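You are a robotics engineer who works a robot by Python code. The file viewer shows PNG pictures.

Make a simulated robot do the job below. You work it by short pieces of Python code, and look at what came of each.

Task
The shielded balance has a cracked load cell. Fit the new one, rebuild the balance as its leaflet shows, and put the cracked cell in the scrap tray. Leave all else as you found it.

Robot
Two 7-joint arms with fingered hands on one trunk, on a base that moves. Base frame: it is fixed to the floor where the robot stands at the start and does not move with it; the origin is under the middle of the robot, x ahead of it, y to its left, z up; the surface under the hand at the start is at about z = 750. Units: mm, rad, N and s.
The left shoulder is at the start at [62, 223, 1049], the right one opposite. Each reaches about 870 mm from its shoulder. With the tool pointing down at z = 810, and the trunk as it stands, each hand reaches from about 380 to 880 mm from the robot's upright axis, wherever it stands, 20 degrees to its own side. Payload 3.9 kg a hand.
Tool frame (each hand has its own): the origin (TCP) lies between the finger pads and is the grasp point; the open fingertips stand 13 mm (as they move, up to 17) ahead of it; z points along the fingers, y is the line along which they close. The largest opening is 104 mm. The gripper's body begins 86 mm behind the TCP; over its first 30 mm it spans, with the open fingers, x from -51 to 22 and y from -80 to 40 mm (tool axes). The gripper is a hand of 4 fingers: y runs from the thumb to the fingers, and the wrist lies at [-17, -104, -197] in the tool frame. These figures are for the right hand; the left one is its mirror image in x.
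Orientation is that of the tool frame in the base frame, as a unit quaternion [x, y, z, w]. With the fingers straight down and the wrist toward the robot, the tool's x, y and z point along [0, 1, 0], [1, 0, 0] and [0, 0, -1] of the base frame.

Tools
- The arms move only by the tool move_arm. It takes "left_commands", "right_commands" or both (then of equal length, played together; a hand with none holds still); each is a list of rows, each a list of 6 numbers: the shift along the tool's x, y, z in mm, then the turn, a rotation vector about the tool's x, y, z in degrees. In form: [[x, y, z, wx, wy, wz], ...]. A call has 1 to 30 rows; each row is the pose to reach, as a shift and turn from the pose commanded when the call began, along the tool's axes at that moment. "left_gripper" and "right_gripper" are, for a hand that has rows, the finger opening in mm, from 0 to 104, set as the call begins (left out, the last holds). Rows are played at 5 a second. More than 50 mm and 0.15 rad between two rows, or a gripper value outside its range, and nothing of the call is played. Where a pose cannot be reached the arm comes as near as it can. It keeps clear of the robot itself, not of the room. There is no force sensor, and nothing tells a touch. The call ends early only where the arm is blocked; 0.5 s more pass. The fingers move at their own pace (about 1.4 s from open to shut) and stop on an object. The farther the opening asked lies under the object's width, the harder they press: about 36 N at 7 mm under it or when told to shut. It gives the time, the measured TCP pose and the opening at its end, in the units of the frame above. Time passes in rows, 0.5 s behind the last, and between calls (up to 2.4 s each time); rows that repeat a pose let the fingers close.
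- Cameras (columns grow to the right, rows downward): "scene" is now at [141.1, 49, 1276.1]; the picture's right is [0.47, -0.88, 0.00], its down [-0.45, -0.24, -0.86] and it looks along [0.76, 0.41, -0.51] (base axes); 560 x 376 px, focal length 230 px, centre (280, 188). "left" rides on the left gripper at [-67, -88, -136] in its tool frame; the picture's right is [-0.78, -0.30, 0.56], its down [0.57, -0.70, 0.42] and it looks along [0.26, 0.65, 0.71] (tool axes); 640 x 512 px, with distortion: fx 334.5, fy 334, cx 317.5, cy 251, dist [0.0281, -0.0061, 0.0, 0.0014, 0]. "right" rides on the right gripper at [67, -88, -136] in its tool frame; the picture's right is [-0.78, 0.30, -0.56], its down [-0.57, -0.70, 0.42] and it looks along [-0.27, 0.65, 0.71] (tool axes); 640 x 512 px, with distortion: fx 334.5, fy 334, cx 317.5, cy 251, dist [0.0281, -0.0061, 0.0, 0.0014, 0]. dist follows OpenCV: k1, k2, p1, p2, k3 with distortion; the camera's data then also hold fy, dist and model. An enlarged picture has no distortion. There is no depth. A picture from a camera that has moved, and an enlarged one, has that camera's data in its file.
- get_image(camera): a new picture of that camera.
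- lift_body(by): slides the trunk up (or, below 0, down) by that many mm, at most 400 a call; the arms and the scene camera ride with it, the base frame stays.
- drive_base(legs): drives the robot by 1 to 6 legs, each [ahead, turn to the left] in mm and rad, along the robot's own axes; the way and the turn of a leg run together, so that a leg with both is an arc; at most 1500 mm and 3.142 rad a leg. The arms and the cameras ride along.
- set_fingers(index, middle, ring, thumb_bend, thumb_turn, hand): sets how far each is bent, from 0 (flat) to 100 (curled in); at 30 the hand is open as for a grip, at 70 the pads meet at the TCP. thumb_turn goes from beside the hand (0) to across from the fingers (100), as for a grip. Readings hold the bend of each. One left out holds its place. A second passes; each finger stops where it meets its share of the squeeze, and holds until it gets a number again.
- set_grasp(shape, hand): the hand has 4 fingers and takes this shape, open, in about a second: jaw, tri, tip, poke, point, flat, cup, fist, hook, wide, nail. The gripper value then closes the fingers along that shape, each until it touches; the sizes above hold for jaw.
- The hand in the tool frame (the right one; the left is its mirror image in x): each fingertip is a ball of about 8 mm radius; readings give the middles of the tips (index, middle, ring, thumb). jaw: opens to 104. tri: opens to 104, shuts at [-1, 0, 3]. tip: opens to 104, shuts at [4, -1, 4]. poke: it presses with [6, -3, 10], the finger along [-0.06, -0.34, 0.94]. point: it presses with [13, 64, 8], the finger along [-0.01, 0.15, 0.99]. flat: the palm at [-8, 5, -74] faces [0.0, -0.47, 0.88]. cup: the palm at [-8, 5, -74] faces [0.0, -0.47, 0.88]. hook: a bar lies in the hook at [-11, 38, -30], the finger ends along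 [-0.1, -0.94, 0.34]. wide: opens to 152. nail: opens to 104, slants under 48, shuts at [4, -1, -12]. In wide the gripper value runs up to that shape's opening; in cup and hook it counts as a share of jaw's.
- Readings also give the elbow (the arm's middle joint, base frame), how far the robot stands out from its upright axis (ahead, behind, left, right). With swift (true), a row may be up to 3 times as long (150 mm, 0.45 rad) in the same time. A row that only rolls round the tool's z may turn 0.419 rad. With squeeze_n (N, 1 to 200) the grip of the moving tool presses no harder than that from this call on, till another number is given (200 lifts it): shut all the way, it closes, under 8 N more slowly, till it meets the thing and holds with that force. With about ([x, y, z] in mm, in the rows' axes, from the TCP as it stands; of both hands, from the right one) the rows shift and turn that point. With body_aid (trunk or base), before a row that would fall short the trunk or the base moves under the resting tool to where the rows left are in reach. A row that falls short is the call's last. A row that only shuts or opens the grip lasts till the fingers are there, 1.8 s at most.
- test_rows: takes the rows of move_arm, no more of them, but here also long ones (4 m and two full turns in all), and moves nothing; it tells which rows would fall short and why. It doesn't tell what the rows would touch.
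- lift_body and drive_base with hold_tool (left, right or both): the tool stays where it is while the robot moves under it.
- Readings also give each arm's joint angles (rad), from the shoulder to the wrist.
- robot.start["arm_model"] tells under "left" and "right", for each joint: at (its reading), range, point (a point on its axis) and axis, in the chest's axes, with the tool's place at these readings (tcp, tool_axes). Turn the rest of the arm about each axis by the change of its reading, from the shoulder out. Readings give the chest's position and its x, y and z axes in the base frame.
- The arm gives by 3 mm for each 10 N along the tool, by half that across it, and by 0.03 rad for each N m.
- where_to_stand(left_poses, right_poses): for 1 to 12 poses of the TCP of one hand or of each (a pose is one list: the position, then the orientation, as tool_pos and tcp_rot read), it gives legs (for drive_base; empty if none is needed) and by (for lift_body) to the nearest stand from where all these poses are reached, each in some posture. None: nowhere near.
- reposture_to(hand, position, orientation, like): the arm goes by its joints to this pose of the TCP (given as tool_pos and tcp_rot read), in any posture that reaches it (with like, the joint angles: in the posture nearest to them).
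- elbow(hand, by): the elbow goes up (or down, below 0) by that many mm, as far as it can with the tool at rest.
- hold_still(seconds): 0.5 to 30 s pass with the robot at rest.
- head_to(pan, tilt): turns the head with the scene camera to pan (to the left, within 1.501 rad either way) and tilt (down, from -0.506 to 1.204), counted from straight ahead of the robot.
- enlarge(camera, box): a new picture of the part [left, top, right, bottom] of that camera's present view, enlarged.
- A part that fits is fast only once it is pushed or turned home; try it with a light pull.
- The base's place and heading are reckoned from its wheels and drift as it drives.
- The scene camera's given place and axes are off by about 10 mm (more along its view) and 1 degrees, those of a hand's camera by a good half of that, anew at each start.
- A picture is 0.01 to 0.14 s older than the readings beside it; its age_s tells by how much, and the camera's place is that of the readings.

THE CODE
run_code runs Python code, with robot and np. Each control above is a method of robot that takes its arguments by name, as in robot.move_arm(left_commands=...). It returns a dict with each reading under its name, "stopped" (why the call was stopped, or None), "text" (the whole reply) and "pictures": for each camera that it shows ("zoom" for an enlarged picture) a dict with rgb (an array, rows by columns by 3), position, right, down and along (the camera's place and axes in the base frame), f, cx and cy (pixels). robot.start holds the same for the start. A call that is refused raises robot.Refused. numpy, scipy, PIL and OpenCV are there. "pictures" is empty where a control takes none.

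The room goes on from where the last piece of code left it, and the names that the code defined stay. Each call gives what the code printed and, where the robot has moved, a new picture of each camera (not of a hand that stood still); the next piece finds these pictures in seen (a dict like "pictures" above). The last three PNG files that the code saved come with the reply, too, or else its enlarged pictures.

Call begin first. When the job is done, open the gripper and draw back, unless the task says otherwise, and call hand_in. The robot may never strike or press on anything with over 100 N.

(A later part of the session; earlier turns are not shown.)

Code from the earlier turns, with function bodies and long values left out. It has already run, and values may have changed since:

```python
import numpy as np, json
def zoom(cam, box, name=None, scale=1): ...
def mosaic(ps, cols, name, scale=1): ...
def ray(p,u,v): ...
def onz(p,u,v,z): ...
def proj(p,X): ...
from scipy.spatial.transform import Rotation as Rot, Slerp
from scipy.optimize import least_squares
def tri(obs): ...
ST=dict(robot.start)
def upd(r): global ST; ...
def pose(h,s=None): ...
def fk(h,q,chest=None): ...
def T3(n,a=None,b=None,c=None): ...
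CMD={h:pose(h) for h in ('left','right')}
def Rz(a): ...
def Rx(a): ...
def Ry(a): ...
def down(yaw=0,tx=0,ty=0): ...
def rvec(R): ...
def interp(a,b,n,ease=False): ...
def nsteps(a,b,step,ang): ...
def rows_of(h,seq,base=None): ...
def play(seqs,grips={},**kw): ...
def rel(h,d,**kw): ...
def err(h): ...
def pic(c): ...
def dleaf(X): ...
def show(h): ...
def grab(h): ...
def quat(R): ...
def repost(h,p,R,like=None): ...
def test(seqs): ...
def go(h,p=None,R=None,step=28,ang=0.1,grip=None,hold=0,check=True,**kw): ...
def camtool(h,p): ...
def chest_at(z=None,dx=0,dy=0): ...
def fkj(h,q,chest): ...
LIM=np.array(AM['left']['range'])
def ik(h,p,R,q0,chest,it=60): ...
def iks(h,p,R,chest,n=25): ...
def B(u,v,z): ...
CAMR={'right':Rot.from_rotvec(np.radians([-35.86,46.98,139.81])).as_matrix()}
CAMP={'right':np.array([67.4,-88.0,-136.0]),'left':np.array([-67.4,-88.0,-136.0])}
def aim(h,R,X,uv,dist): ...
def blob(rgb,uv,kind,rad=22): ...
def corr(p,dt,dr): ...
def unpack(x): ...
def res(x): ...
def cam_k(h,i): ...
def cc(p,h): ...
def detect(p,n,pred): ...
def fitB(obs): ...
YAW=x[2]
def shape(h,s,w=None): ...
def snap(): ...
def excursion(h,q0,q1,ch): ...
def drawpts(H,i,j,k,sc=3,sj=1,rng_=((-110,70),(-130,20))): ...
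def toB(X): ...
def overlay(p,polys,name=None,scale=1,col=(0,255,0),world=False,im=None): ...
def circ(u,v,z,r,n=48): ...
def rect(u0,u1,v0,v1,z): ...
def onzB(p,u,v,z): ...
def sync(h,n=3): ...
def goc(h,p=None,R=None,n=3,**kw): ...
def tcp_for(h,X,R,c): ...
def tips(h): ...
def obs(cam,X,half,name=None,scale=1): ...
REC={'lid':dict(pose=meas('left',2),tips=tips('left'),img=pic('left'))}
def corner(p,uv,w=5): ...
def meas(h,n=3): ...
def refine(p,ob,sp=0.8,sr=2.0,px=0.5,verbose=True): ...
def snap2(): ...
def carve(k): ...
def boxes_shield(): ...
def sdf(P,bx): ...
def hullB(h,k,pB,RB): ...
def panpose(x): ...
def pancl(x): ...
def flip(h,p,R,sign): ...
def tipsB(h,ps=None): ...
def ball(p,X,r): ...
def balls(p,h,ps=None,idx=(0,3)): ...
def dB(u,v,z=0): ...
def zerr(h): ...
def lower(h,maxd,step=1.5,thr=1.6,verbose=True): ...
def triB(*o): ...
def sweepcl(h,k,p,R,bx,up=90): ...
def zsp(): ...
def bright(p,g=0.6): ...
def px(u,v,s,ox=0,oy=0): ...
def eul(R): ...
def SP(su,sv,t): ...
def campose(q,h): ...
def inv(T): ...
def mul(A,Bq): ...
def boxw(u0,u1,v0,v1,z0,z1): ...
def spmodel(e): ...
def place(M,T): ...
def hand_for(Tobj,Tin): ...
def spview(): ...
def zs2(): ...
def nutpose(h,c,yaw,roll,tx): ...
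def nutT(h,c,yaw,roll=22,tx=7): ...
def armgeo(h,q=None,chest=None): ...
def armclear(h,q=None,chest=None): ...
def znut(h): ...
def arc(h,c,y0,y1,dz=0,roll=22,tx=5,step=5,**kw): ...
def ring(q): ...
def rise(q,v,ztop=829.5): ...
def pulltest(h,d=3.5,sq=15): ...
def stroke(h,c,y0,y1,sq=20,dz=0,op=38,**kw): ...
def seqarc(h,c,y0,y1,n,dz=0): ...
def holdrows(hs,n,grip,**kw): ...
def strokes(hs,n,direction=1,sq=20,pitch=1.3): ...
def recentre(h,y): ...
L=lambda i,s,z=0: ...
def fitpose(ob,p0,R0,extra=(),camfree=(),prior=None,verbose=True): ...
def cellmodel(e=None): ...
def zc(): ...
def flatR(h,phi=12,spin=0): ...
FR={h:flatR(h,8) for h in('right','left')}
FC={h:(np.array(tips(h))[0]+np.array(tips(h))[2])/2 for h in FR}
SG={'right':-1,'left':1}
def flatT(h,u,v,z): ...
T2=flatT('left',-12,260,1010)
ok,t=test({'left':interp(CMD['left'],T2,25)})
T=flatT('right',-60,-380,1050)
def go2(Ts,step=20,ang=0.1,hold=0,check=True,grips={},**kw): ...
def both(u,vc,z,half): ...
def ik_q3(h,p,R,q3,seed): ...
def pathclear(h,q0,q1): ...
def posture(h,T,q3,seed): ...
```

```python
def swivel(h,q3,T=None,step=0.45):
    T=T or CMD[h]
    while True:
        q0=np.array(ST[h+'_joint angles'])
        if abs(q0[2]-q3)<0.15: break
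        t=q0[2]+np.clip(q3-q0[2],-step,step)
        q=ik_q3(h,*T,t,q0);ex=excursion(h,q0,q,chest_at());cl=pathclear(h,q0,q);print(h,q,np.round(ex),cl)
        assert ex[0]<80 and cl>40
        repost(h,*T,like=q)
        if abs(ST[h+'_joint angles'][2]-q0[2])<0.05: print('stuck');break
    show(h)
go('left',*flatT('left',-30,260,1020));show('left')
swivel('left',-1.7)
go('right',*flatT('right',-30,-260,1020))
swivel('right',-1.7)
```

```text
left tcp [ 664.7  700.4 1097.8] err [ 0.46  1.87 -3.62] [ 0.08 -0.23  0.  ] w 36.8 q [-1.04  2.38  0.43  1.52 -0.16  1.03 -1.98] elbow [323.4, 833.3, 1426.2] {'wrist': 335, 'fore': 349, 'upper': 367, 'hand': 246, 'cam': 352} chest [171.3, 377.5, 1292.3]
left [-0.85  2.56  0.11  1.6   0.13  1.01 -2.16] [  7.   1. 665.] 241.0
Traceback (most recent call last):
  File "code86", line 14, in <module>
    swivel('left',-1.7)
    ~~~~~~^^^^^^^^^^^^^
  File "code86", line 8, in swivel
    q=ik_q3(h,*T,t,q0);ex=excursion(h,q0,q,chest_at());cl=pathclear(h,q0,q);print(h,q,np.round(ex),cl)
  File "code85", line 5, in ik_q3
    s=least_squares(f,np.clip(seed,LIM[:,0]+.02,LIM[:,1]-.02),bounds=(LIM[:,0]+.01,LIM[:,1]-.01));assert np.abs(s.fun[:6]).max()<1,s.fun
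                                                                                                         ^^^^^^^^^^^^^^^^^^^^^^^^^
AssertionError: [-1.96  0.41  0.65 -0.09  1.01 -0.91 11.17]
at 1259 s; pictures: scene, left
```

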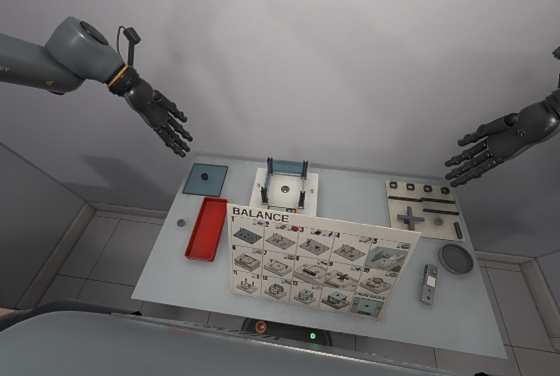

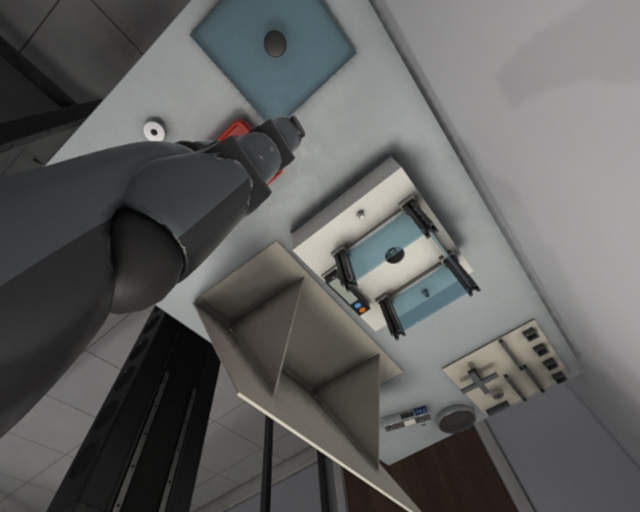

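```python
q0=np.array(ST['left_joint angles']);ch=chest_at();best=[]
for u,v,z in [(-30,260,1020),(-60,300,1020),(-100,330,1050),(-100,260,1050),(-40,340,1050)]:
    for q3 in(-0.8,-1.2,-1.6):
        T=flatT('left',u,v,z)
        try:q=ik_q3('left',*T,q3,[1.0,1.5,q3,1.5,-0.7,0.9,-1.6])
        except AssertionError: continue
        best.append((excursion('left',q0,q,ch)[0],(u,v,z),q))
best.sort(key=lambda t:t[0])
for b in best[:4]:print(round(b[0]),b[1],b[2])
_,X,q=best[0]
P=np.array([toB(fkj('left',q0+(q-q0)*s,ch)[0]) for s in np.linspace(0,1,7)]);print(P,pathclear('left',q0,q))
assert P[:,2].min()>1040 and P[:,0].max()<30
repost('left',*flatT('left',*X),like=q);show('left')
swivel('left',-1.6)
go('right',*flatT('right',-30,-260,1020))
swivel('right',-1.6)
```

```text
50 (-100, 330, 1050) [ 0.42  1.93 -0.8   1.7  -0.63  1.26 -1.81]
71 (-100, 330, 1050) [ 0.82  1.94 -1.2   1.71 -0.65  1.26 -1.81]
79 (-100, 260, 1050) [ 0.51  1.88 -0.8   1.85 -0.72  1.17 -1.6 ]
80 (-40, 340, 1050) [ 0.62  1.64 -0.8   1.41 -0.84  1.44 -1.7 ]
[[ -19.    206.42 1101.53]
 [ -28.62  252.13 1133.98]
 [ -43.95  285.74 1153.98]
 [ -60.41  305.25 1160.87]
 [ -74.29  309.67 1156.77]
 [ -83.82  299.43 1145.55]
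 [ -89.3   276.68 1131.42]] 247.0
left tcp [ 586.3  760.1 1131.8] err [-0.51 -0.11  0.38] [0.22 0.1  0.06] w 36.8 q [ 0.17  1.93 -0.55  1.68 -0.62  1.26 -1.8 ] elbow [222.1, 882.1, 1384.1] {'wrist': 381, 'fore': 411, 'upper': 345, 'hand': 289, 'cam': 379} chest [171.6, 376.9, 1291.9]
left [ 0.62  1.93 -1.    1.7  -0.64  1.26 -1.81] [  0.   0. 587.] 289.0
stuck
left tcp [ 586.4  760.4 1132. ] err [-0.41  0.19  0.58] [0.22 0.1  0.06] w 36.8 q [ 0.17  1.93 -0.55  1.68 -0.62  1.26 -1.81] elbow [220.5, 881.9, 1379.9] {'wrist': 381, 'fore': 411, 'upper': 345, 'hand': 290, 'cam': 379} chest [171.7, 376.9, 1291.9]
right [ 1.05  1.41 -1.21  1.69 -0.98  1.12 -1.27] [  6.   0. 711.] 188.0
right [ 1.3   1.45 -1.55  1.71 -0.84  1.01 -1.37] [  4.   0. 711.] 186.0
right [ 1.33  1.44 -1.6   1.71 -0.82  0.98 -1.38] [  4.   0. 712.] 189.0
stuck
right tcp [ 711.5  288.  1101.4] err [ 0.36  0.78 -0.24] [-0.07  0.07  0.03] w 36.4 q [ 1.02  1.4  -1.2   1.68 -0.99  1.1  -1.28] elbow [445.7, -73.5, 1317.3] {'wrist': 256, 'fore': 258, 'upper': 314, 'hand': 189, 'cam': 308} chest [172.6, 378.2, 1305.8]
at 1267 s; pictures: scene, right, left
```

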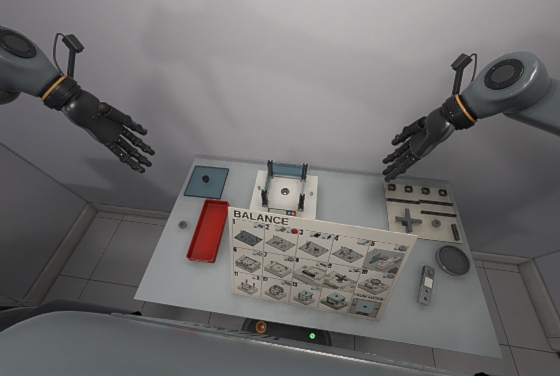

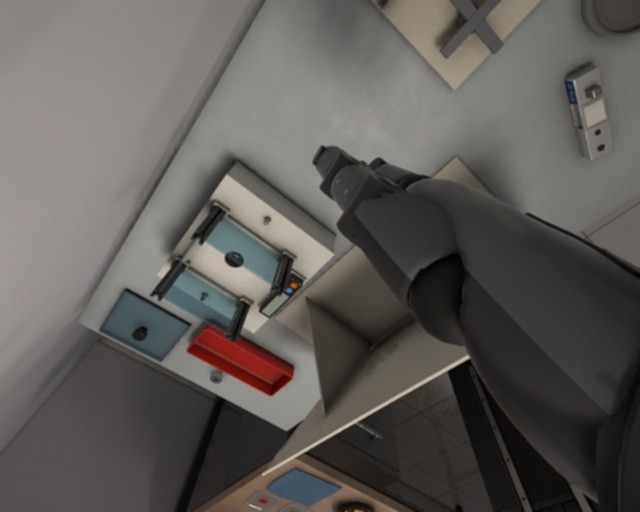

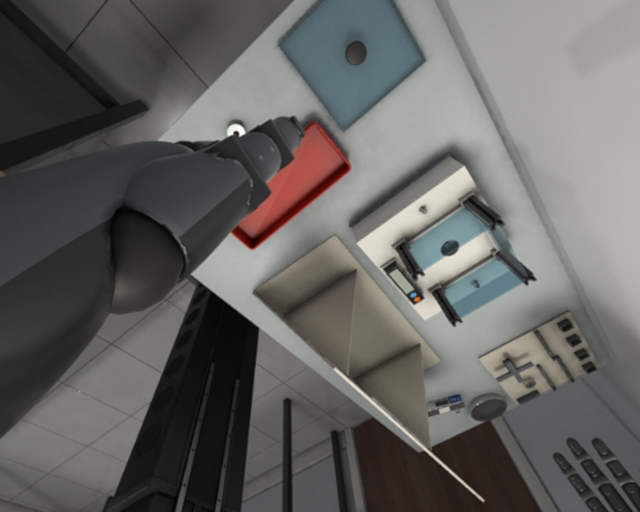

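```python
for h in SG: sync(h,1)
go('left',*flatT('left',-20,260,940));show('left')
go2(both(-12,0,930,160));show('right');show('left')
go2(both(-12,0,860,130));
for h in SG: sync(h,2)
go2(both(-12,0,803,130),step=10);show('right');show('left')
for h in SG: print(tipsB(h))
```

```text
left tcp [ 674.4  700.  1021.8] err [0.22 0.34 0.38] [-0.03  0.02 -0.04] w 36.8 q [ 0.49  1.3  -0.7   1.4  -1.15  1.28 -1.58] elbow [307.8, 878.7, 1243.9] {'wrist': 287, 'fore': 318, 'upper': 333, 'hand': 218, 'cam': 319} chest [172.5, 378.4, 1305.8]
right tcp [ 715.9  389.3 1013. ] err [-1.87  0.69  1.36] [ 0.2  -0.23  0.08] w 36.4 q [ 1.03  1.05 -1.3   1.53 -1.17  0.93 -1.16] elbow [502.7, -15.4, 1260.3] {'wrist': 195, 'fore': 178, 'upper': 247, 'hand': 150, 'cam': 266} chest [172.5, 378.2, 1305.8]
left tcp [ 693.7  599.9 1011.3] err [ 0.32 -1.3  -0.12] [0.06 0.09 0.06] w 36.8 q [ 0.6   1.16 -0.79  1.49 -1.29  1.19 -1.35] elbow [341.1, 860.0, 1219.8] {'wrist': 222, 'fore': 248, 'upper': 310, 'hand': 158, 'cam': 273} chest [172.5, 378.2, 1305.8]
right tcp [717.6 415.1 885.1] err [ 3.21 -3.32  0.46] [ 0.2  -0.23  0.08] w 36.4 q [ 0.9   0.79 -1.38  1.24 -1.19  0.79 -1.32] elbow [507.1, 33.0, 1190.6] {'wrist': 133, 'fore': 86, 'upper': 164, 'hand': 139, 'cam': 234} chest [172.7, 378.3, 1306.1]
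left tcp [698.6 570.2 882.4] err [ 1.84 -1.19 -2.02] [-0.32 -0.35  0.07] w 36.8 q [ 0.55  0.91 -0.9   1.24 -1.38  1.04 -1.5 ] elbow [357.2, 818.4, 1155.9] {'wrist': 150, 'fore': 180, 'upper': 256, 'hand': 145, 'cam': 232} chest [172.7, 378.3, 1306.1]
[[  17.75 -133.65  804.15]
 [  -8.69 -135.14  791.16]
 [ -35.24 -133.22  802.35]
 [  43.37 -143.26  848.25]]
[[ 17.07 127.99 800.95]
 [ -9.96 127.61 788.68]
 [-37.43 126.25 800.59]
 [ 42.32 138.28 845.52]]
at 1277 s; pictures: scene, right, left
```

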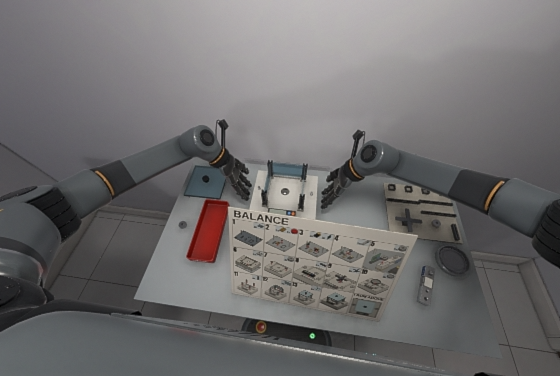

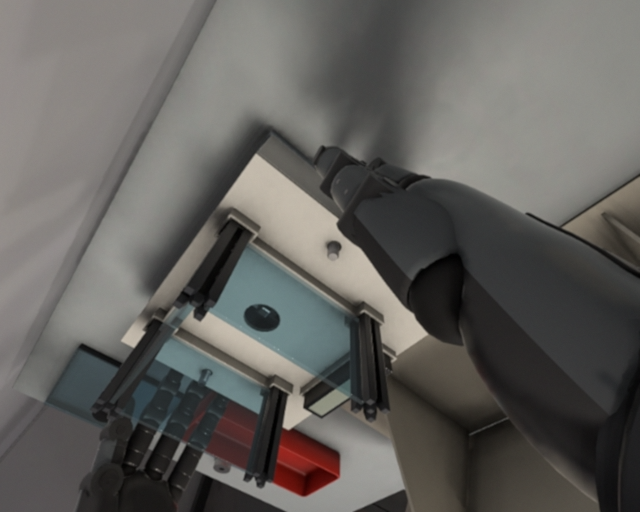

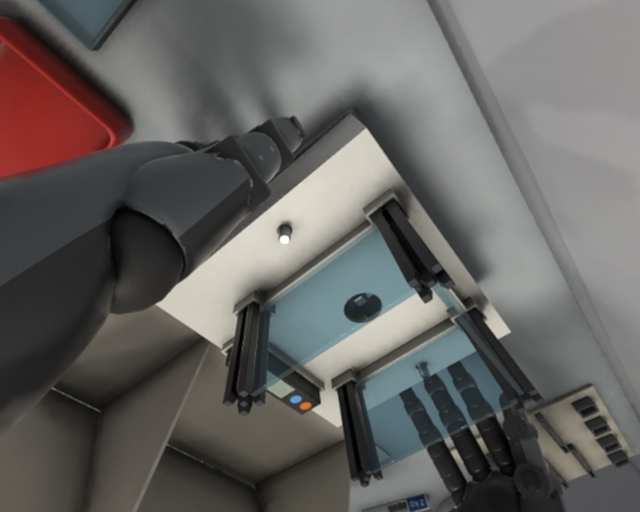

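```python
r=upd(robot.elbow(hand='left',by=70));show('left')
r=upd(robot.elbow(hand='right',by=30));show('right')
def meas2(n=3):
    P={h:[] for h in SG};Rs={h:[] for h in SG}
    for i in range(n):
        play({h:[CMD[h]] for h in SG})
        for h in SG:
            P[h].append(pose(h)[0]);c,C=camtool(h,pic(h));U,_,V=np.linalg.svd(C);Rs[h].append(U@V@CAMR[h].T);P[h].append(c-Rs[h][-1]@CAMP[h])
    return {h:(np.mean(P[h],0),Rot.from_matrix(np.array(Rs[h])).mean().as_matrix()) for h in SG}
CMD.update(meas2())
go2(both(-12,0,803,122),step=3,hold=1)
CMD.update(meas2())
def rep(n=1):
    m=meas2(n)
    for h in SG: print(h,'tips',tipsB(h,m[h])[:3].round(1).tolist(),'defl',(m[h][0]-CMD[h][0])@Rz(YAW),np.degrees(rvec(m[h][1]@CMD[h][1].T))@Rz(YAW),ST[h+'_bend'][:3])
    return m
for half in (119,115,111,107):
    go2(both(-12,0,803,half),step=1.5,hold=1,check=False);print(half);rep()
```

```text
left tcp [698.8 569.9 882.4] err [ 2.04 -1.49 -2.02] [-0.32 -0.35  0.07] w 36.8 q [ 0.88  1.05 -1.5   1.29 -0.89  0.78 -1.64] elbow [395.0, 832.5, 1224.3] {'wrist': 149, 'fore': 184, 'upper': 280, 'hand': 142, 'cam': 229} chest [171.5, 375.5, 1305.9]
right tcp [716.6 417.2 884.7] err [ 2.21 -1.22  0.06] [ 0.19 -0.17 -0.01] w 36.4 q [ 1.03  0.81 -1.59  1.26 -0.99  0.69 -1.38] elbow [521.8, 38.4, 1217.6] {'wrist': 135, 'fore': 104, 'upper': 183, 'hand': 139, 'cam': 234} chest [172.9, 377.2, 1306.7]
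119
right tips [[14.2, -118.9, 804.4], [-12.5, -120.2, 791.8], [-38.9, -118.1, 803.3]] defl [0.58 0.54 0.69] [-0.07  0.43 -0.35] [2.0, 0.0, 1.0]
left tips [[14.9, 119.6, 803.1], [-12.3, 119.4, 791.2], [-39.6, 118.0, 803.4]] defl [ 0.41  0.59 -0.13] [ 0.13  0.44 -0.07] [2.0, 0.0, 2.0]
115
right tips [[16.5, -116.2, 805.0], [-11.9, -115.7, 791.8], [-40.1, -114.6, 803.5]] defl [0.99 1.18 0.74] [-0.1   0.38 -0.32] [0.0, 0.0, 1.0]
left tips [[13.5, 116.4, 804.5], [-13.7, 116.3, 792.6], [-41.0, 114.9, 804.9]] defl [-0.87  1.33  1.21] [ 0.2   0.51 -0.15] [2.0, 0.0, 2.0]
111
right tips [[16.5, -113.3, 805.3], [-11.4, -115.9, 792.5], [-38.8, -113.3, 802.7]] defl [ 1.9  -0.24  0.87] [-0.43  0.32 -0.45] [1.0, 0.0, 0.0]
left tips [[13.8, 113.6, 804.8], [-13.7, 115.3, 793.4], [-40.8, 116.4, 802.9]] defl [-0.46  0.89  1.55] [ 0.75  0.36 -0.13] [0.0, 0.0, 0.0]
107
right tips [[17.1, -114.4, 805.3], [-10.3, -114.9, 792.6], [-38.1, -112.8, 803.1]] defl [ 2.49 -2.71 -0.02] [-1.04  0.28 -0.12] [1.0, 0.0, 0.0]
left tips [[14.1, 113.4, 804.1], [-12.9, 113.2, 792.9], [-39.2, 112.4, 803.8]] defl [-0.3   4.44 -0.17] [ 1.06  0.17 -0.15] [0.0, 1.0, 2.0]
at 1289 s; pictures: scene, right, left
```

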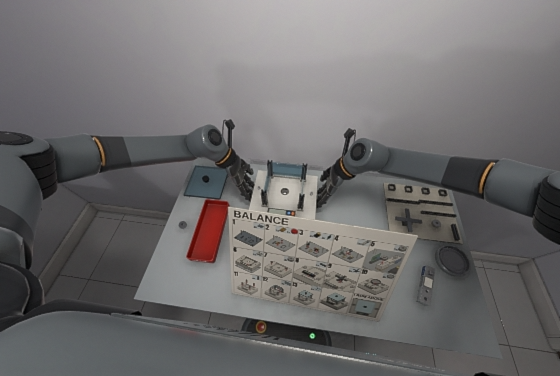

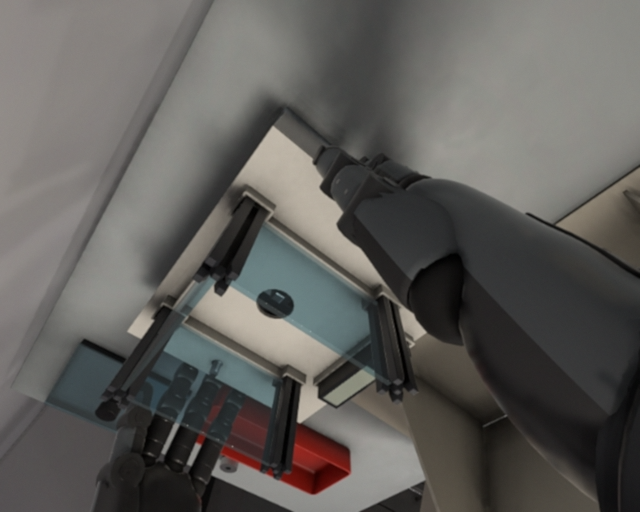

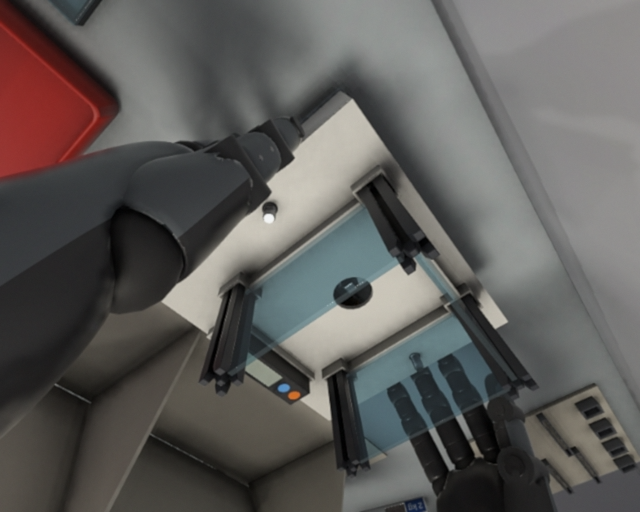

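```python
HALF=98
go2(both(-12,0,803,HALF),step=1.5,hold=1,check=False);m=rep(2)
def hz(): return dict(right=cc(zoom('right',[200,90,420,266]),'right'),left=cc(zoom('left',[190,70,410,246]),'left'))
H0=hz();REC['house']=dict(m=m,z=H0,full={h:cc(pic(h),h) for h in SG})
go2(both(-12,0,811,HALF),step=1.5,hold=1,check=False);rep(2)
H1=hz()
mosaic([H0['right'],H0['left'],H1['right'],H1['left']],2,'a.png')
```

```text
!! left off by [-0.16 10.51 -2.02] 0.042
!! right off by [  4.41 -11.02  -3.44] 0.048
!! left off by [-1.56 10.61 -3.52] 0.044
!! right off by [  4.41 -11.02  -3.54] 0.051
!! left off by [-0.96 14.21 -4.72] 0.052
right tips [[16.6, -113.4, 803.2], [-10.8, -117.2, 791.6], [-38.4, -113.2, 801.8]] defl [  2.82 -11.17  -3.  ] [-2.76  0.36 -0.67] [2.0, 0.0, 1.0]
left tips [[13.9, 110.9, 803.1], [-12.6, 113.8, 792.3], [-39.7, 110.3, 801.6]] defl [ 0.27 12.28 -3.56] [2.74 0.22 0.19] [4.0, 1.0, 1.0]
!! right off by [  5.11 -10.62  -4.74] 0.044
!! left off by [ 0.54 12.01 -4.22] 0.046
!! right off by [ 5.01 -8.82 -3.04] 0.044
!! left off by [ 0.14 12.11 -3.22] 0.041
!! right off by [ 3.51 -8.92 -2.84] 0.038
!! left off by [-1.26 10.11 -3.72] 0.04
right tips [[17.9, -116.8, 809.5], [-10.6, -112.3, 799.1], [-37.9, -112.8, 808.7]] defl [ 2.82 -9.23 -2.82] [-2.32  0.42 -0.23] [0.0, 0.0, 0.0]
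left tips [[15.4, 114.0, 810.7], [-11.2, 115.8, 797.9], [-39.5, 115.2, 809.8]] defl [ 1.   11.3  -2.97] [2.51 0.35 0.19] [1.0, 0.0, 1.0]
at 1297 s; pictures: scene, right, left, a.png
```

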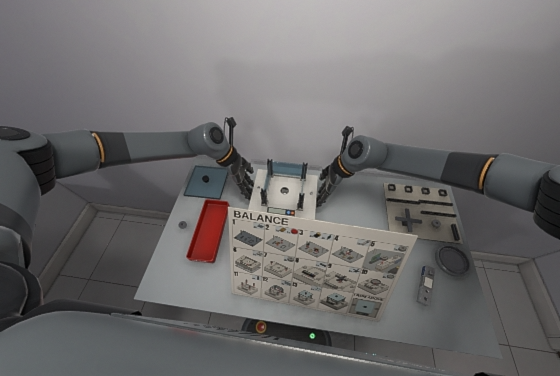

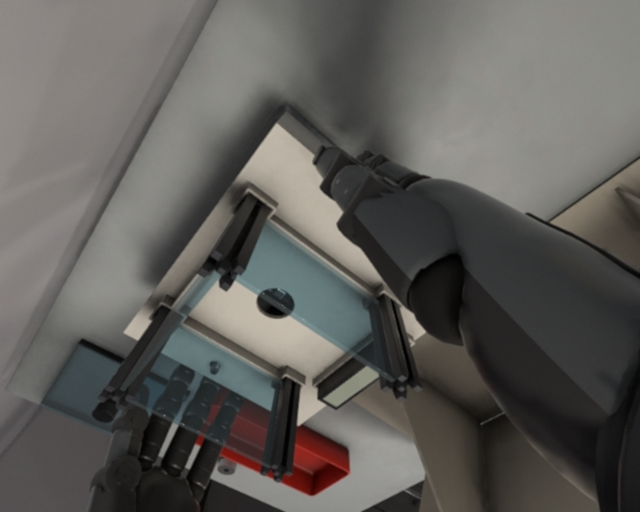

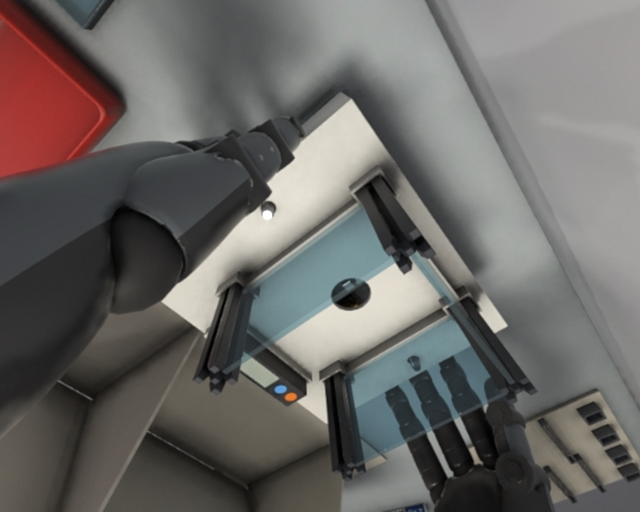

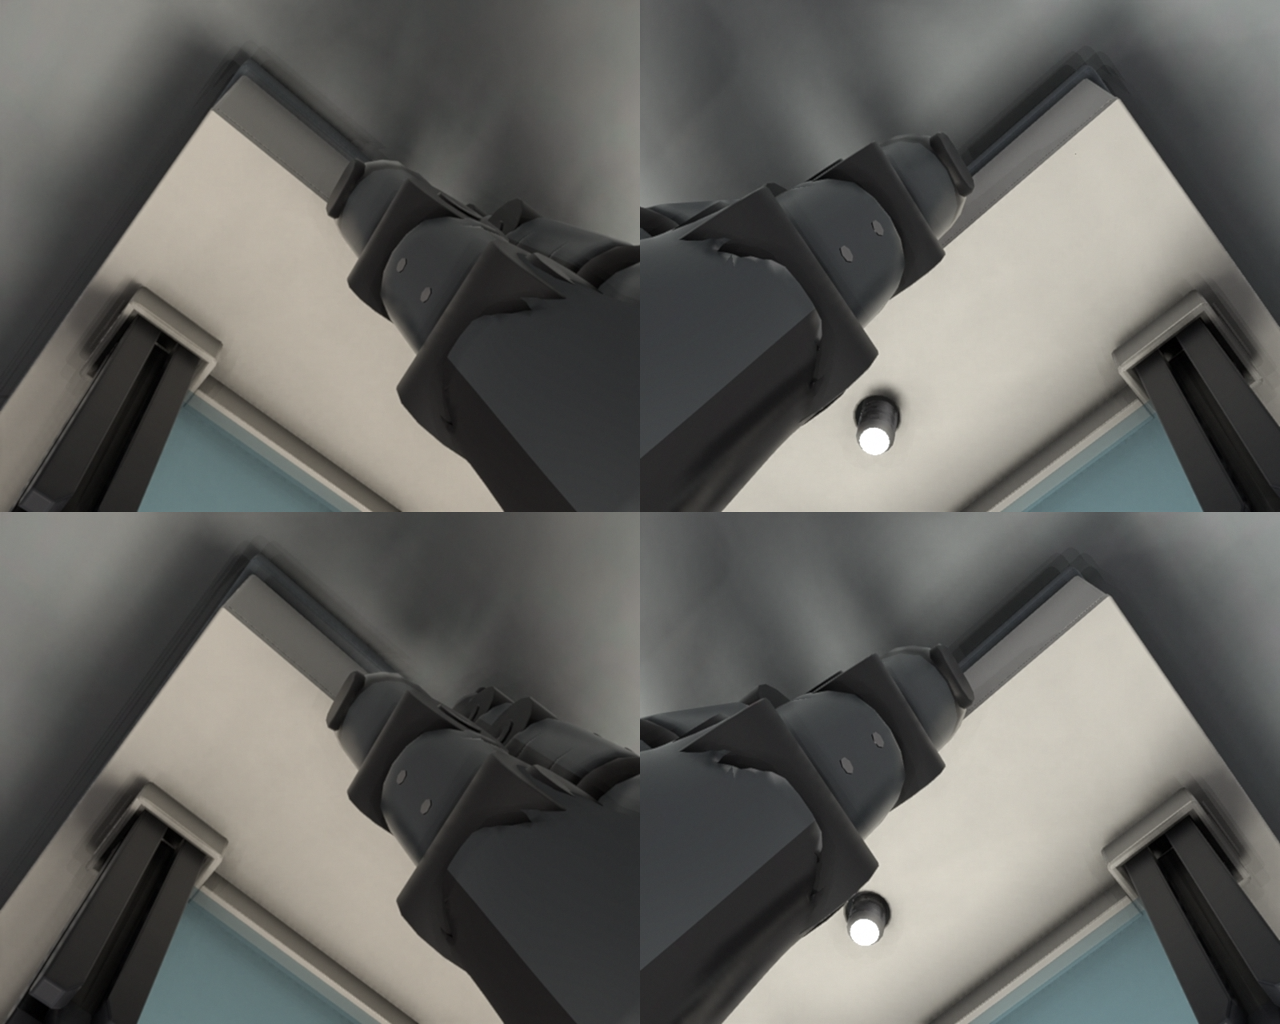

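```python
WARN=[8,0.06]
def play(seqs,grips={},**kw):
    n=len(next(iter(seqs.values())))
    for i in range(0,n,30):
        a=dict(kw)
        for h,s in seqs.items():
            a[h+'_commands']=rows_of(h,s[i:i+30])
            if i==0 and grips.get(h) is not None: a[h+'_gripper']=float(grips[h])
        r=upd(robot.move_arm(**a))
        for h,s in seqs.items():
            CMD[h]=s[i:i+30][-1]
            p,R=pose(h); e=np.linalg.norm(p-CMD[h][0]); ea=np.linalg.norm(rvec(R.T@CMD[h][1]))
            if r['stopped'] or e>WARN[0] or ea>WARN[1]: print('!!',h,'off by',p-CMD[h][0],round(ea,3))
        if r['stopped']:
            print(r['text'][:400]); 
            for h in seqs: CMD[h]=pose(h)
            raise RuntimeError('stopped')
    return r
WARN[:]=[20,0.09]
for k in range(2):
    play({h:[CMD[h]]*8 for h in SG});rep(1);print([tips(h)[:3] for h in SG])
H2=hz()
go2(both(-12,0,822,HALF),step=2,hold=1,check=False);rep(1);print([tips(h)[:3] for h in SG])
H3=hz()
mosaic([H2['right'],H2['left'],H3['right'],H3['left']],2,'a.png')
```

```text
right tips [[17.6, -112.7, 810.8], [-9.2, -117.1, 798.2], [-36.3, -111.8, 810.5]] defl [  3.54 -11.29  -3.97] [-2.42  0.24 -0.5 ] [2.0, 0.0, 3.0]
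left tips [[16.7, 113.4, 812.0], [-10.5, 115.1, 799.0], [-39.3, 121.3, 807.6]] defl [ 2.21  8.38 -1.54] [2.34 0.31 0.35] [0.0, 0.0, 0.0]
[[[15.9, 93.3, -22.1], [-10.8, 106.8, -21.5], [-38.0, 93.6, -21.5]], [[-16.6, 95.8, -25.7], [10.5, 108.6, -22.5], [39.3, 103.3, -31.6]]]
right tips [[16.9, -114.3, 810.1], [-11.0, -115.0, 799.2], [-39.5, -112.7, 809.8]] defl [ 1.48 -8.34 -2.96] [-2.31  0.43  0.1 ] [0.0, 0.0, 0.0]
left tips [[15.6, 112.8, 811.0], [-11.4, 117.6, 798.4], [-38.6, 113.0, 809.4]] defl [ 1.52 11.05 -3.28] [2.39 0.22 0.14] [1.0, 0.0, 1.0]
[[[16.9, 96.6, -26.0], [-10.9, 107.1, -22.4], [-39.5, 96.6, -24.1]], [[-15.8, 93.9, -23.0], [11.1, 107.5, -22.6], [38.4, 95.7, -22.6]]]
right tips [[16.3, -112.9, 820.3], [-10.9, -115.2, 809.5], [-38.6, -114.1, 819.1]] defl [  2.15 -10.41  -4.13] [-2.51  0.08 -0.13] [1.0, 0.0, 1.0]
left tips [[14.4, 115.3, 820.7], [-12.5, 117.2, 809.3], [-41.1, 114.9, 820.4]] defl [-0.01 10.78 -3.65] [2.54 0.48 0.  ] [0.0, 0.0, 0.0]
[[[15.4, 95.1, -22.5], [-11.8, 106.0, -20.5], [-39.5, 96.7, -23.2]], [[-16.4, 95.9, -25.0], [10.4, 107.3, -22.3], [39.1, 96.4, -24.3]]]
at 1306 s; pictures: scene, right, left, a.png
```

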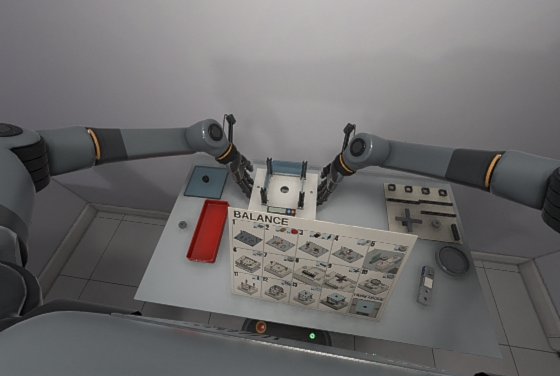

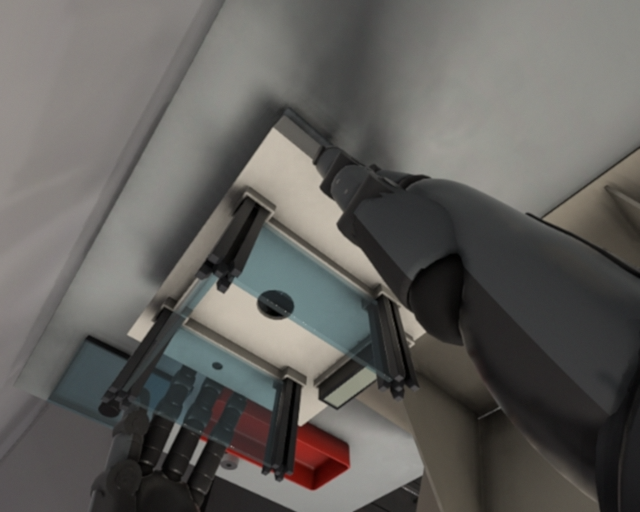

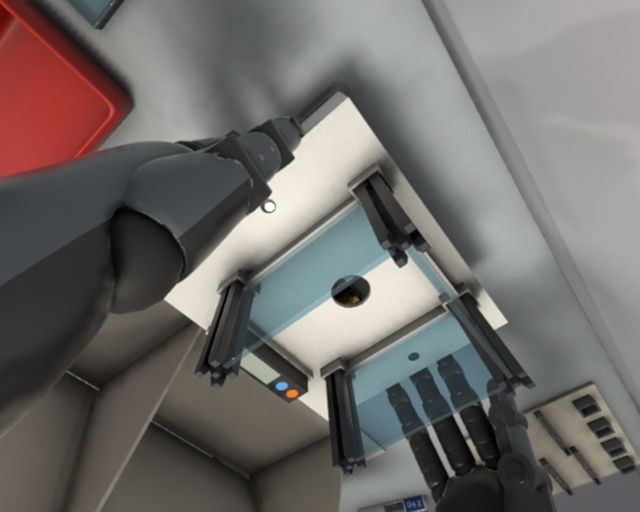

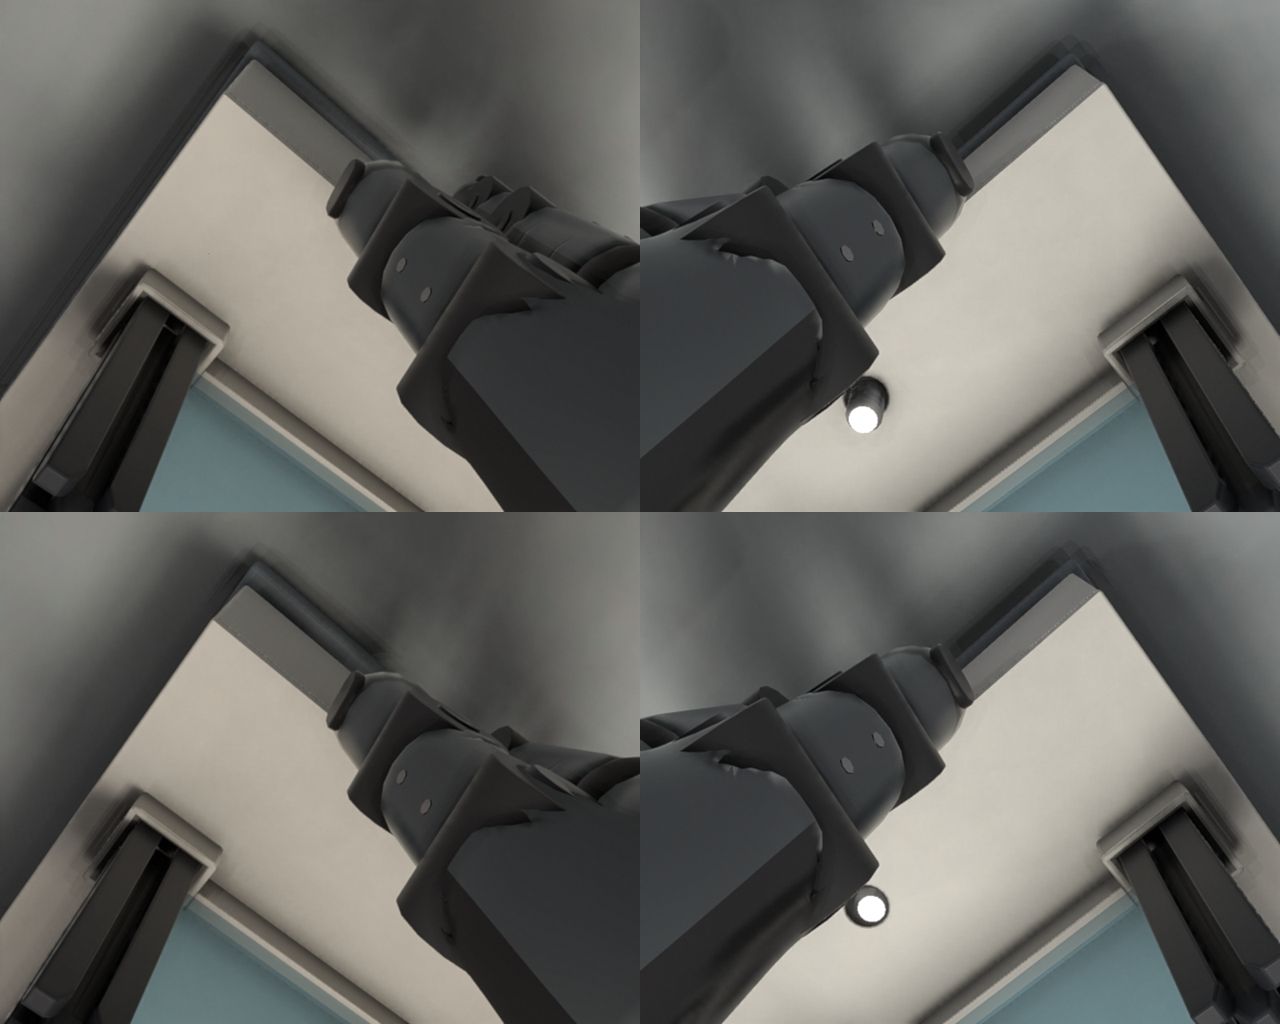

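```python
go2(both(-12,0,803,HALF),step=1.5,hold=1,check=False);rep(1)
def flutter(n=8):
    A=[]
    for k in range(n):
        play({h:[CMD[h]] for h in SG});A.append([(np.array(tips(h))[:3]@FR[h].T)[:,1] for h in SG]+[[((pose(h)[0]-CMD[h][0])@Rz(YAW))[1] for h in SG]+[0]])
    A=np.array(A);print('finger range',np.ptp(A[:,:2],axis=0).ravel().round(1),'mean',A[:,:2].mean(0).ravel().round(1),'defl',A[:,2,:2].mean(0).round(1))
flutter()
go2(both(-12,0,803,103),step=1.5,hold=1,check=False);flutter()
go2(both(-12,0,803,121),step=2,hold=1,check=False)
for h in SG: upd(robot.set_grasp(shape='flat',hand=h))
upd(robot.hold_still(seconds=1));print([ST[h+'_bend'] for h in SG]);rep(1)
for half in (104,99):
    go2(both(-12,0,803,half),step=1.5,hold=1,check=False);print(half);flutter()
```

```text
right tips [[16.5, -112.5, 806.1], [-10.5, -114.1, 794.2], [-36.8, -113.3, 805.8]] defl [  2.35 -11.86  -0.73] [-3.02  0.26 -0.26] [3.0, 1.0, 3.0]
left tips [[16.3, 112.0, 806.7], [-12.5, 113.7, 796.3], [-40.5, 116.5, 803.7]] defl [0.26 7.98 1.58] [ 3.08 -0.01  0.4 ] [0.0, 0.0, 0.0]
finger range [ 9.4 17.7 12.5 14.1 14.3 15.6] mean [-55.5 -58.2 -55.5  56.3  56.4  57.4] defl [-9.3  9.1]
finger range [9.2 9.3 7.7 4.8 9.5 6. ] mean [-55.6 -56.1 -55.3  54.3  56.1  54. ] defl [-6.6  7.6]
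[[0.0, 0.0, 0.0, 33.0, 1.0], [3.0, 0.0, 0.0, 33.0, 0.0]]
right tips [[15.2, -121.8, 802.8], [-12.7, -120.7, 791.6], [-39.6, -120.8, 802.2]] defl [0.59 1.51 0.02] [ 0.27  0.31 -0.33] [0.0, 0.0, 0.0]
left tips [[13.8, 115.9, 806.0], [-13.6, 121.7, 792.7], [-41.7, 123.1, 802.5]] defl [-0.52  0.34  1.  ] [ 0.04  0.34 -0.12] [3.0, 0.0, 0.0]
104
finger range [1.6 1.5 1.8 2.4 0.6 1.1] mean [-55.  -54.7 -55.3  55.6  54.4  55.2] defl [-5.5  6.3]
99
finger range [1.4 1.2 1.1 1.7 0.5 1.8] mean [-55.3 -54.8 -55.1  55.1  54.3  56.1] defl [-7.7  9. ]
at 1344 s; pictures: scene, right, left
```

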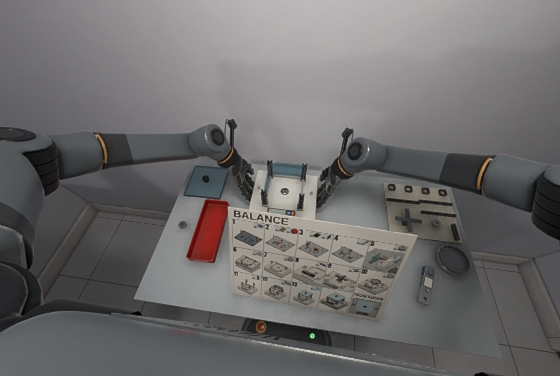

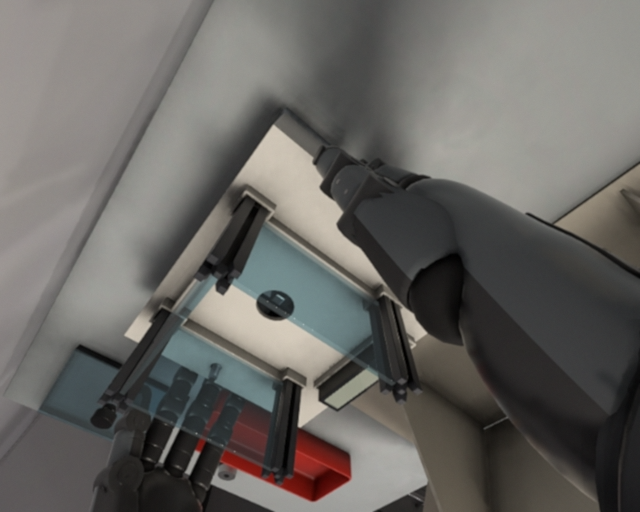

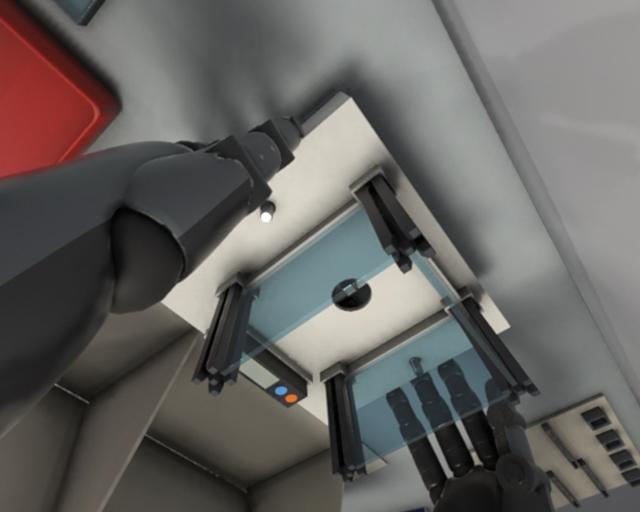

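```python
HALF=97.5
go2(both(-12,0,803,HALF),step=1.5,hold=1,check=False);m=rep(3)
H0=hz();REC['house']=dict(m=m,z=H0,full={h:cc(pic(h),h) for h in SG})
def slip():
    o=[]
    for h,uvs in (('right',[(274,127),(126,332)]),('left',[(352,99),(510,328)])):
        p=pic(h);o+=[corner(p,uv,5).round(1).tolist() for uv in uvs]
    return np.round(o,1).tolist()
print(slip())
for z in (812,825,850,886):
    go2(both(-12,0,z,HALF),step=3,hold=1,check=False);print(z,slip());rep(1)
show('right');show('left')
```

```text
right tips [[17.0, -113.4, 803.6], [-11.3, -112.9, 792.0], [-38.4, -114.0, 802.8]] defl [ 1.77 -9.73 -1.75] [-2.54  0.3  -0.22] [0.0, 0.0, 0.0]
left tips [[15.6, 111.7, 803.8], [-11.4, 111.2, 793.2], [-38.9, 113.3, 803.2]] defl [ 1.45 10.71 -2.08] [2.78 0.43 0.13] [0.0, 1.0, 1.0]
[[272.7, 123.8], [122.5, 335.7], [351.8, 99.7], [511.1, 329.6]]
812 [[272.4, 124.5], [125.5, 333.6], [347.7, 94.2], [510.2, 324.9]]
right tips [[17.3, -113.2, 812.3], [-10.8, -112.9, 802.5], [-37.9, -113.7, 812.2]] defl [ 2.46 -9.69 -1.26] [-2.38  0.44 -0.19] [0.0, 0.0, 0.0]
left tips [[16.4, 113.1, 810.8], [-10.9, 114.0, 799.7], [-39.2, 114.3, 810.2]] defl [ 1.35 10.22 -3.44] [ 2.65  0.13 -0.07] [0.0, 0.0, 0.0]
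825 [[272.1, 124.7], [126.3, 334.7], [347.9, 94.2], [511.9, 324.5]]
right tips [[18.8, -113.1, 823.7], [-9.2, -112.8, 813.3], [-36.7, -113.5, 822.9]] defl [ 3.33 -9.24 -3.57] [-2.54  0.22 -0.19] [0.0, 0.0, 0.0]
left tips [[16.3, 114.5, 823.6], [-12.1, 113.0, 813.1], [-40.1, 114.1, 822.4]] defl [ 0.86 10.77 -4.41] [2.82 0.34 0.11] [0.0, 0.0, 1.0]
850 [[272.2, 125.0], [123.6, 333.0], [349.2, 96.2], [510.4, 326.5]]
right tips [[18.3, -112.6, 849.3], [-9.5, -111.7, 836.9], [-37.6, -113.3, 847.9]] defl [ 2.96 -8.09 -3.75] [-2.38  0.21 -0.06] [0.0, 0.0, 1.0]
left tips [[16.0, 114.7, 848.0], [-12.0, 111.9, 837.0], [-39.7, 112.2, 846.6]] defl [ 1.25 11.16 -4.93] [2.7  0.14 0.22] [1.0, 0.0, 0.0]
886 [[271.5, 127.2], [126.0, 332.0], [347.6, 94.5], [515.0, 323.1]]
right tips [[19.6, -111.3, 885.7], [-8.8, -111.9, 874.0], [-36.6, -112.5, 883.4]] defl [ 4.42 -8.36 -3.04] [-2.41  0.52 -0.17] [0.0, 0.0, 0.0]
left tips [[14.4, 115.6, 885.9], [-13.0, 114.9, 873.6], [-41.7, 115.5, 883.9]] defl [-0.31 12.01 -3.51] [2.86 0.22 0.13] [0.0, 0.0, 0.0]
right tcp [715.6 442.7 964.7] err [ 4.87 -8.01 -2.94] [-2.36 -0.02 -0.23] w 95.9 q [ 1.23  0.88 -1.63  1.42 -1.05  0.75 -1.13] elbow [541.8, 37.8, 1274.8] {'wrist': 170, 'fore': 165, 'upper': 229, 'hand': 141, 'cam': 251} chest [171.9, 377.7, 1305.6]
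left tcp [699.  551.1 963.9] err [-1.42 12.01 -3.52] [2.69 0.46 0.18] w 96.0 q [ 1.06  1.17 -1.52  1.5  -1.01  0.83 -1.36] elbow [398.9, 843.1, 1282.4] {'wrist': 170, 'fore': 202, 'upper': 312, 'hand': 128, 'cam': 239} chest [171.9, 377.7, 1305.6]
at 1360 s; pictures: scene, right, left, 1782_zoom.png, 1783_zoom.png
```

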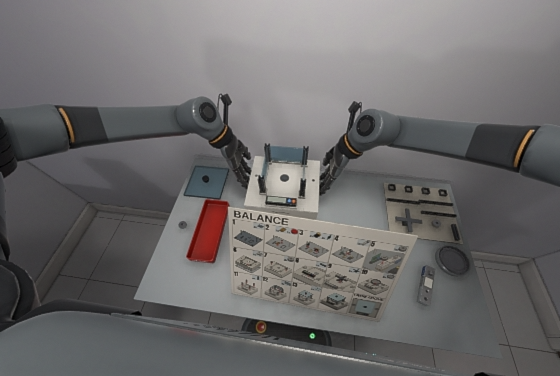

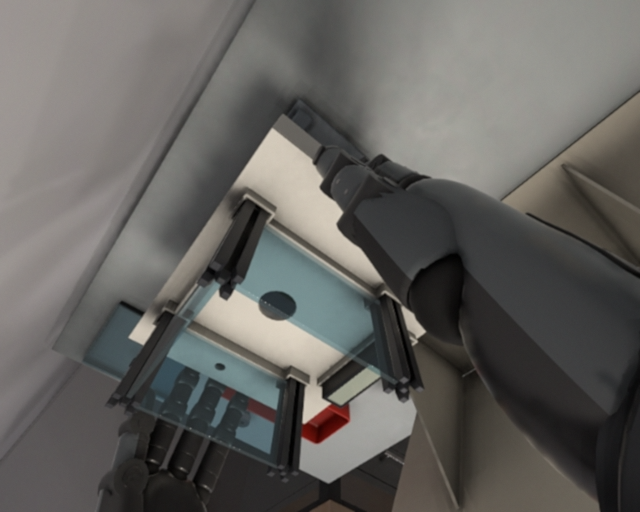

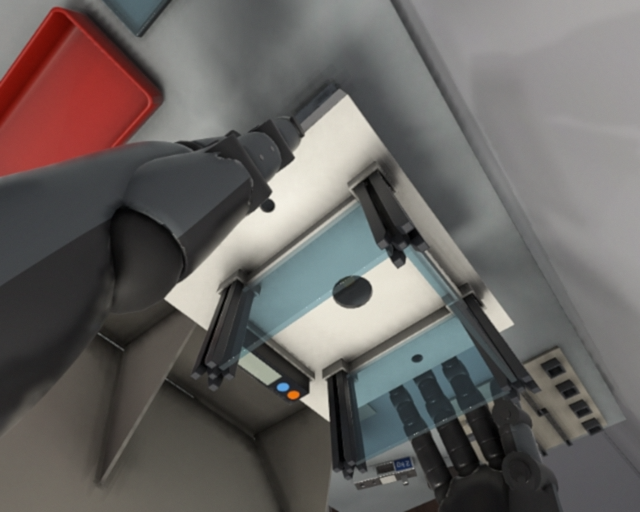

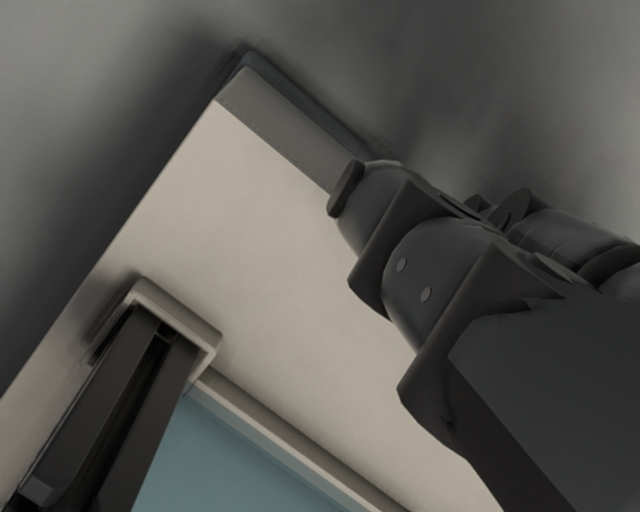

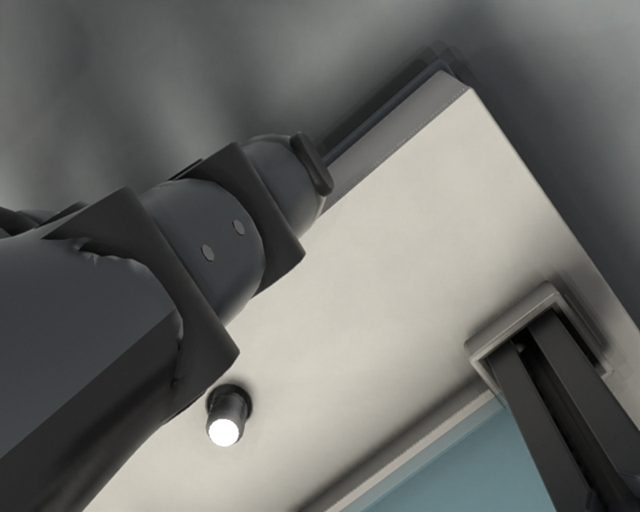

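```python
def brief():
    print(' defl',[((pose(h)[0]-CMD[h][0])@Rz(YAW)).round(1).tolist() for h in SG],'clear',[int(min(armclear(h).values())) for h in SG],'chest',ST['chest position'][2])
Ts=both(8,-243,886,HALF);ok,t=test({h:interp(CMD[h],Ts[h],10)+interp(Ts[h],both(8,-243,790,HALF)[h],6) for h in SG});print(t[:200])
assert ok
for s in (0.25,0.5,0.75,1):
    go2(both(-12+20*s,-243*s,886,HALF),step=7,hold=1);print(s,slip());brief()
    assert min(min(armclear(h).values()) for h in SG)>40
show('right');show('left');rep(1)
```

```text
every row is in reach
left fingertips at the last pose, as now bent (base frame): [[758.0, 359.0, 789.0], [730.0, 354.0, 778.0], [702.0, 352.0, 787.0], [782.0, 369.0, 834.0]]
right fingertips at the l
0.25 [[273.6, 124.3], [122.0, 336.0], [349.2, 97.3], [508.5, 327.2]]
 defl [[1.4, -10.6, -4.2], [2.3, 10.3, -3.2]] clear [145, 135] chest 1304.3
0.5 [[273.0, 124.7], [125.6, 332.9], [348.3, 96.0], [511.7, 328.9]]
 defl [[3.1, -8.9, -3.2], [0.8, 11.0, -5.7]] clear [153, 142] chest 1304.3
0.75 [[271.2, 126.8], [125.4, 333.9], [348.1, 95.5], [511.3, 327.5]]
 defl [[3.1, -11.1, -3.4], [0.9, 10.7, -6.7]] clear [160, 148] chest 1304.3
1 [[274.0, 127.0], [123.6, 329.6], [351.4, 99.6], [507.1, 328.3]]
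 defl [[1.3, -10.3, -2.8], [1.9, 10.9, -5.2]] clear [177, 157] chest 1304.6
right tcp [760.4 201.4 964.8] err [  2.44 -10.11  -2.84] [-2.61 -0.22 -0.36] w 0.2 q [ 1.02  1.25 -1.52  1.28 -0.81  1.   -1.72] elbow [467.3, -54.5, 1283.0] {'wrist': 223, 'fore': 230, 'upper': 286, 'hand': 177, 'cam': 285} chest [173.1, 377.8, 1304.6]
left tcp [748.3 310.9 962.2] err [ 0.65 11.01 -5.22] [2.99 0.67 0.05] w 96.0 q [ 1.32  0.55 -1.65  1.17 -1.08  0.75 -0.96] elbow [512.6, 693.2, 1262.4] {'wrist': 178, 'fore': 165, 'upper': 208, 'hand': 157, 'cam': 266} chest [173.1, 377.8, 1304.6]
right tips [[34.9, -357.3, 886.0], [7.7, -355.5, 874.6], [-19.9, -355.9, 885.0]] defl [ 0.24 -9.78 -2.9 ] [-2.55  0.2  -0.31] [0.0, 0.0, 1.0]
left tips [[37.2, -130.0, 885.3], [8.5, -129.5, 873.3], [-18.4, -130.2, 883.3]] defl [ 2.29  9.22 -4.64] [ 2.96  0.37 -0.03] [0.0, 0.0, 0.0]
at 1373 s; pictures: scene, right, left
```

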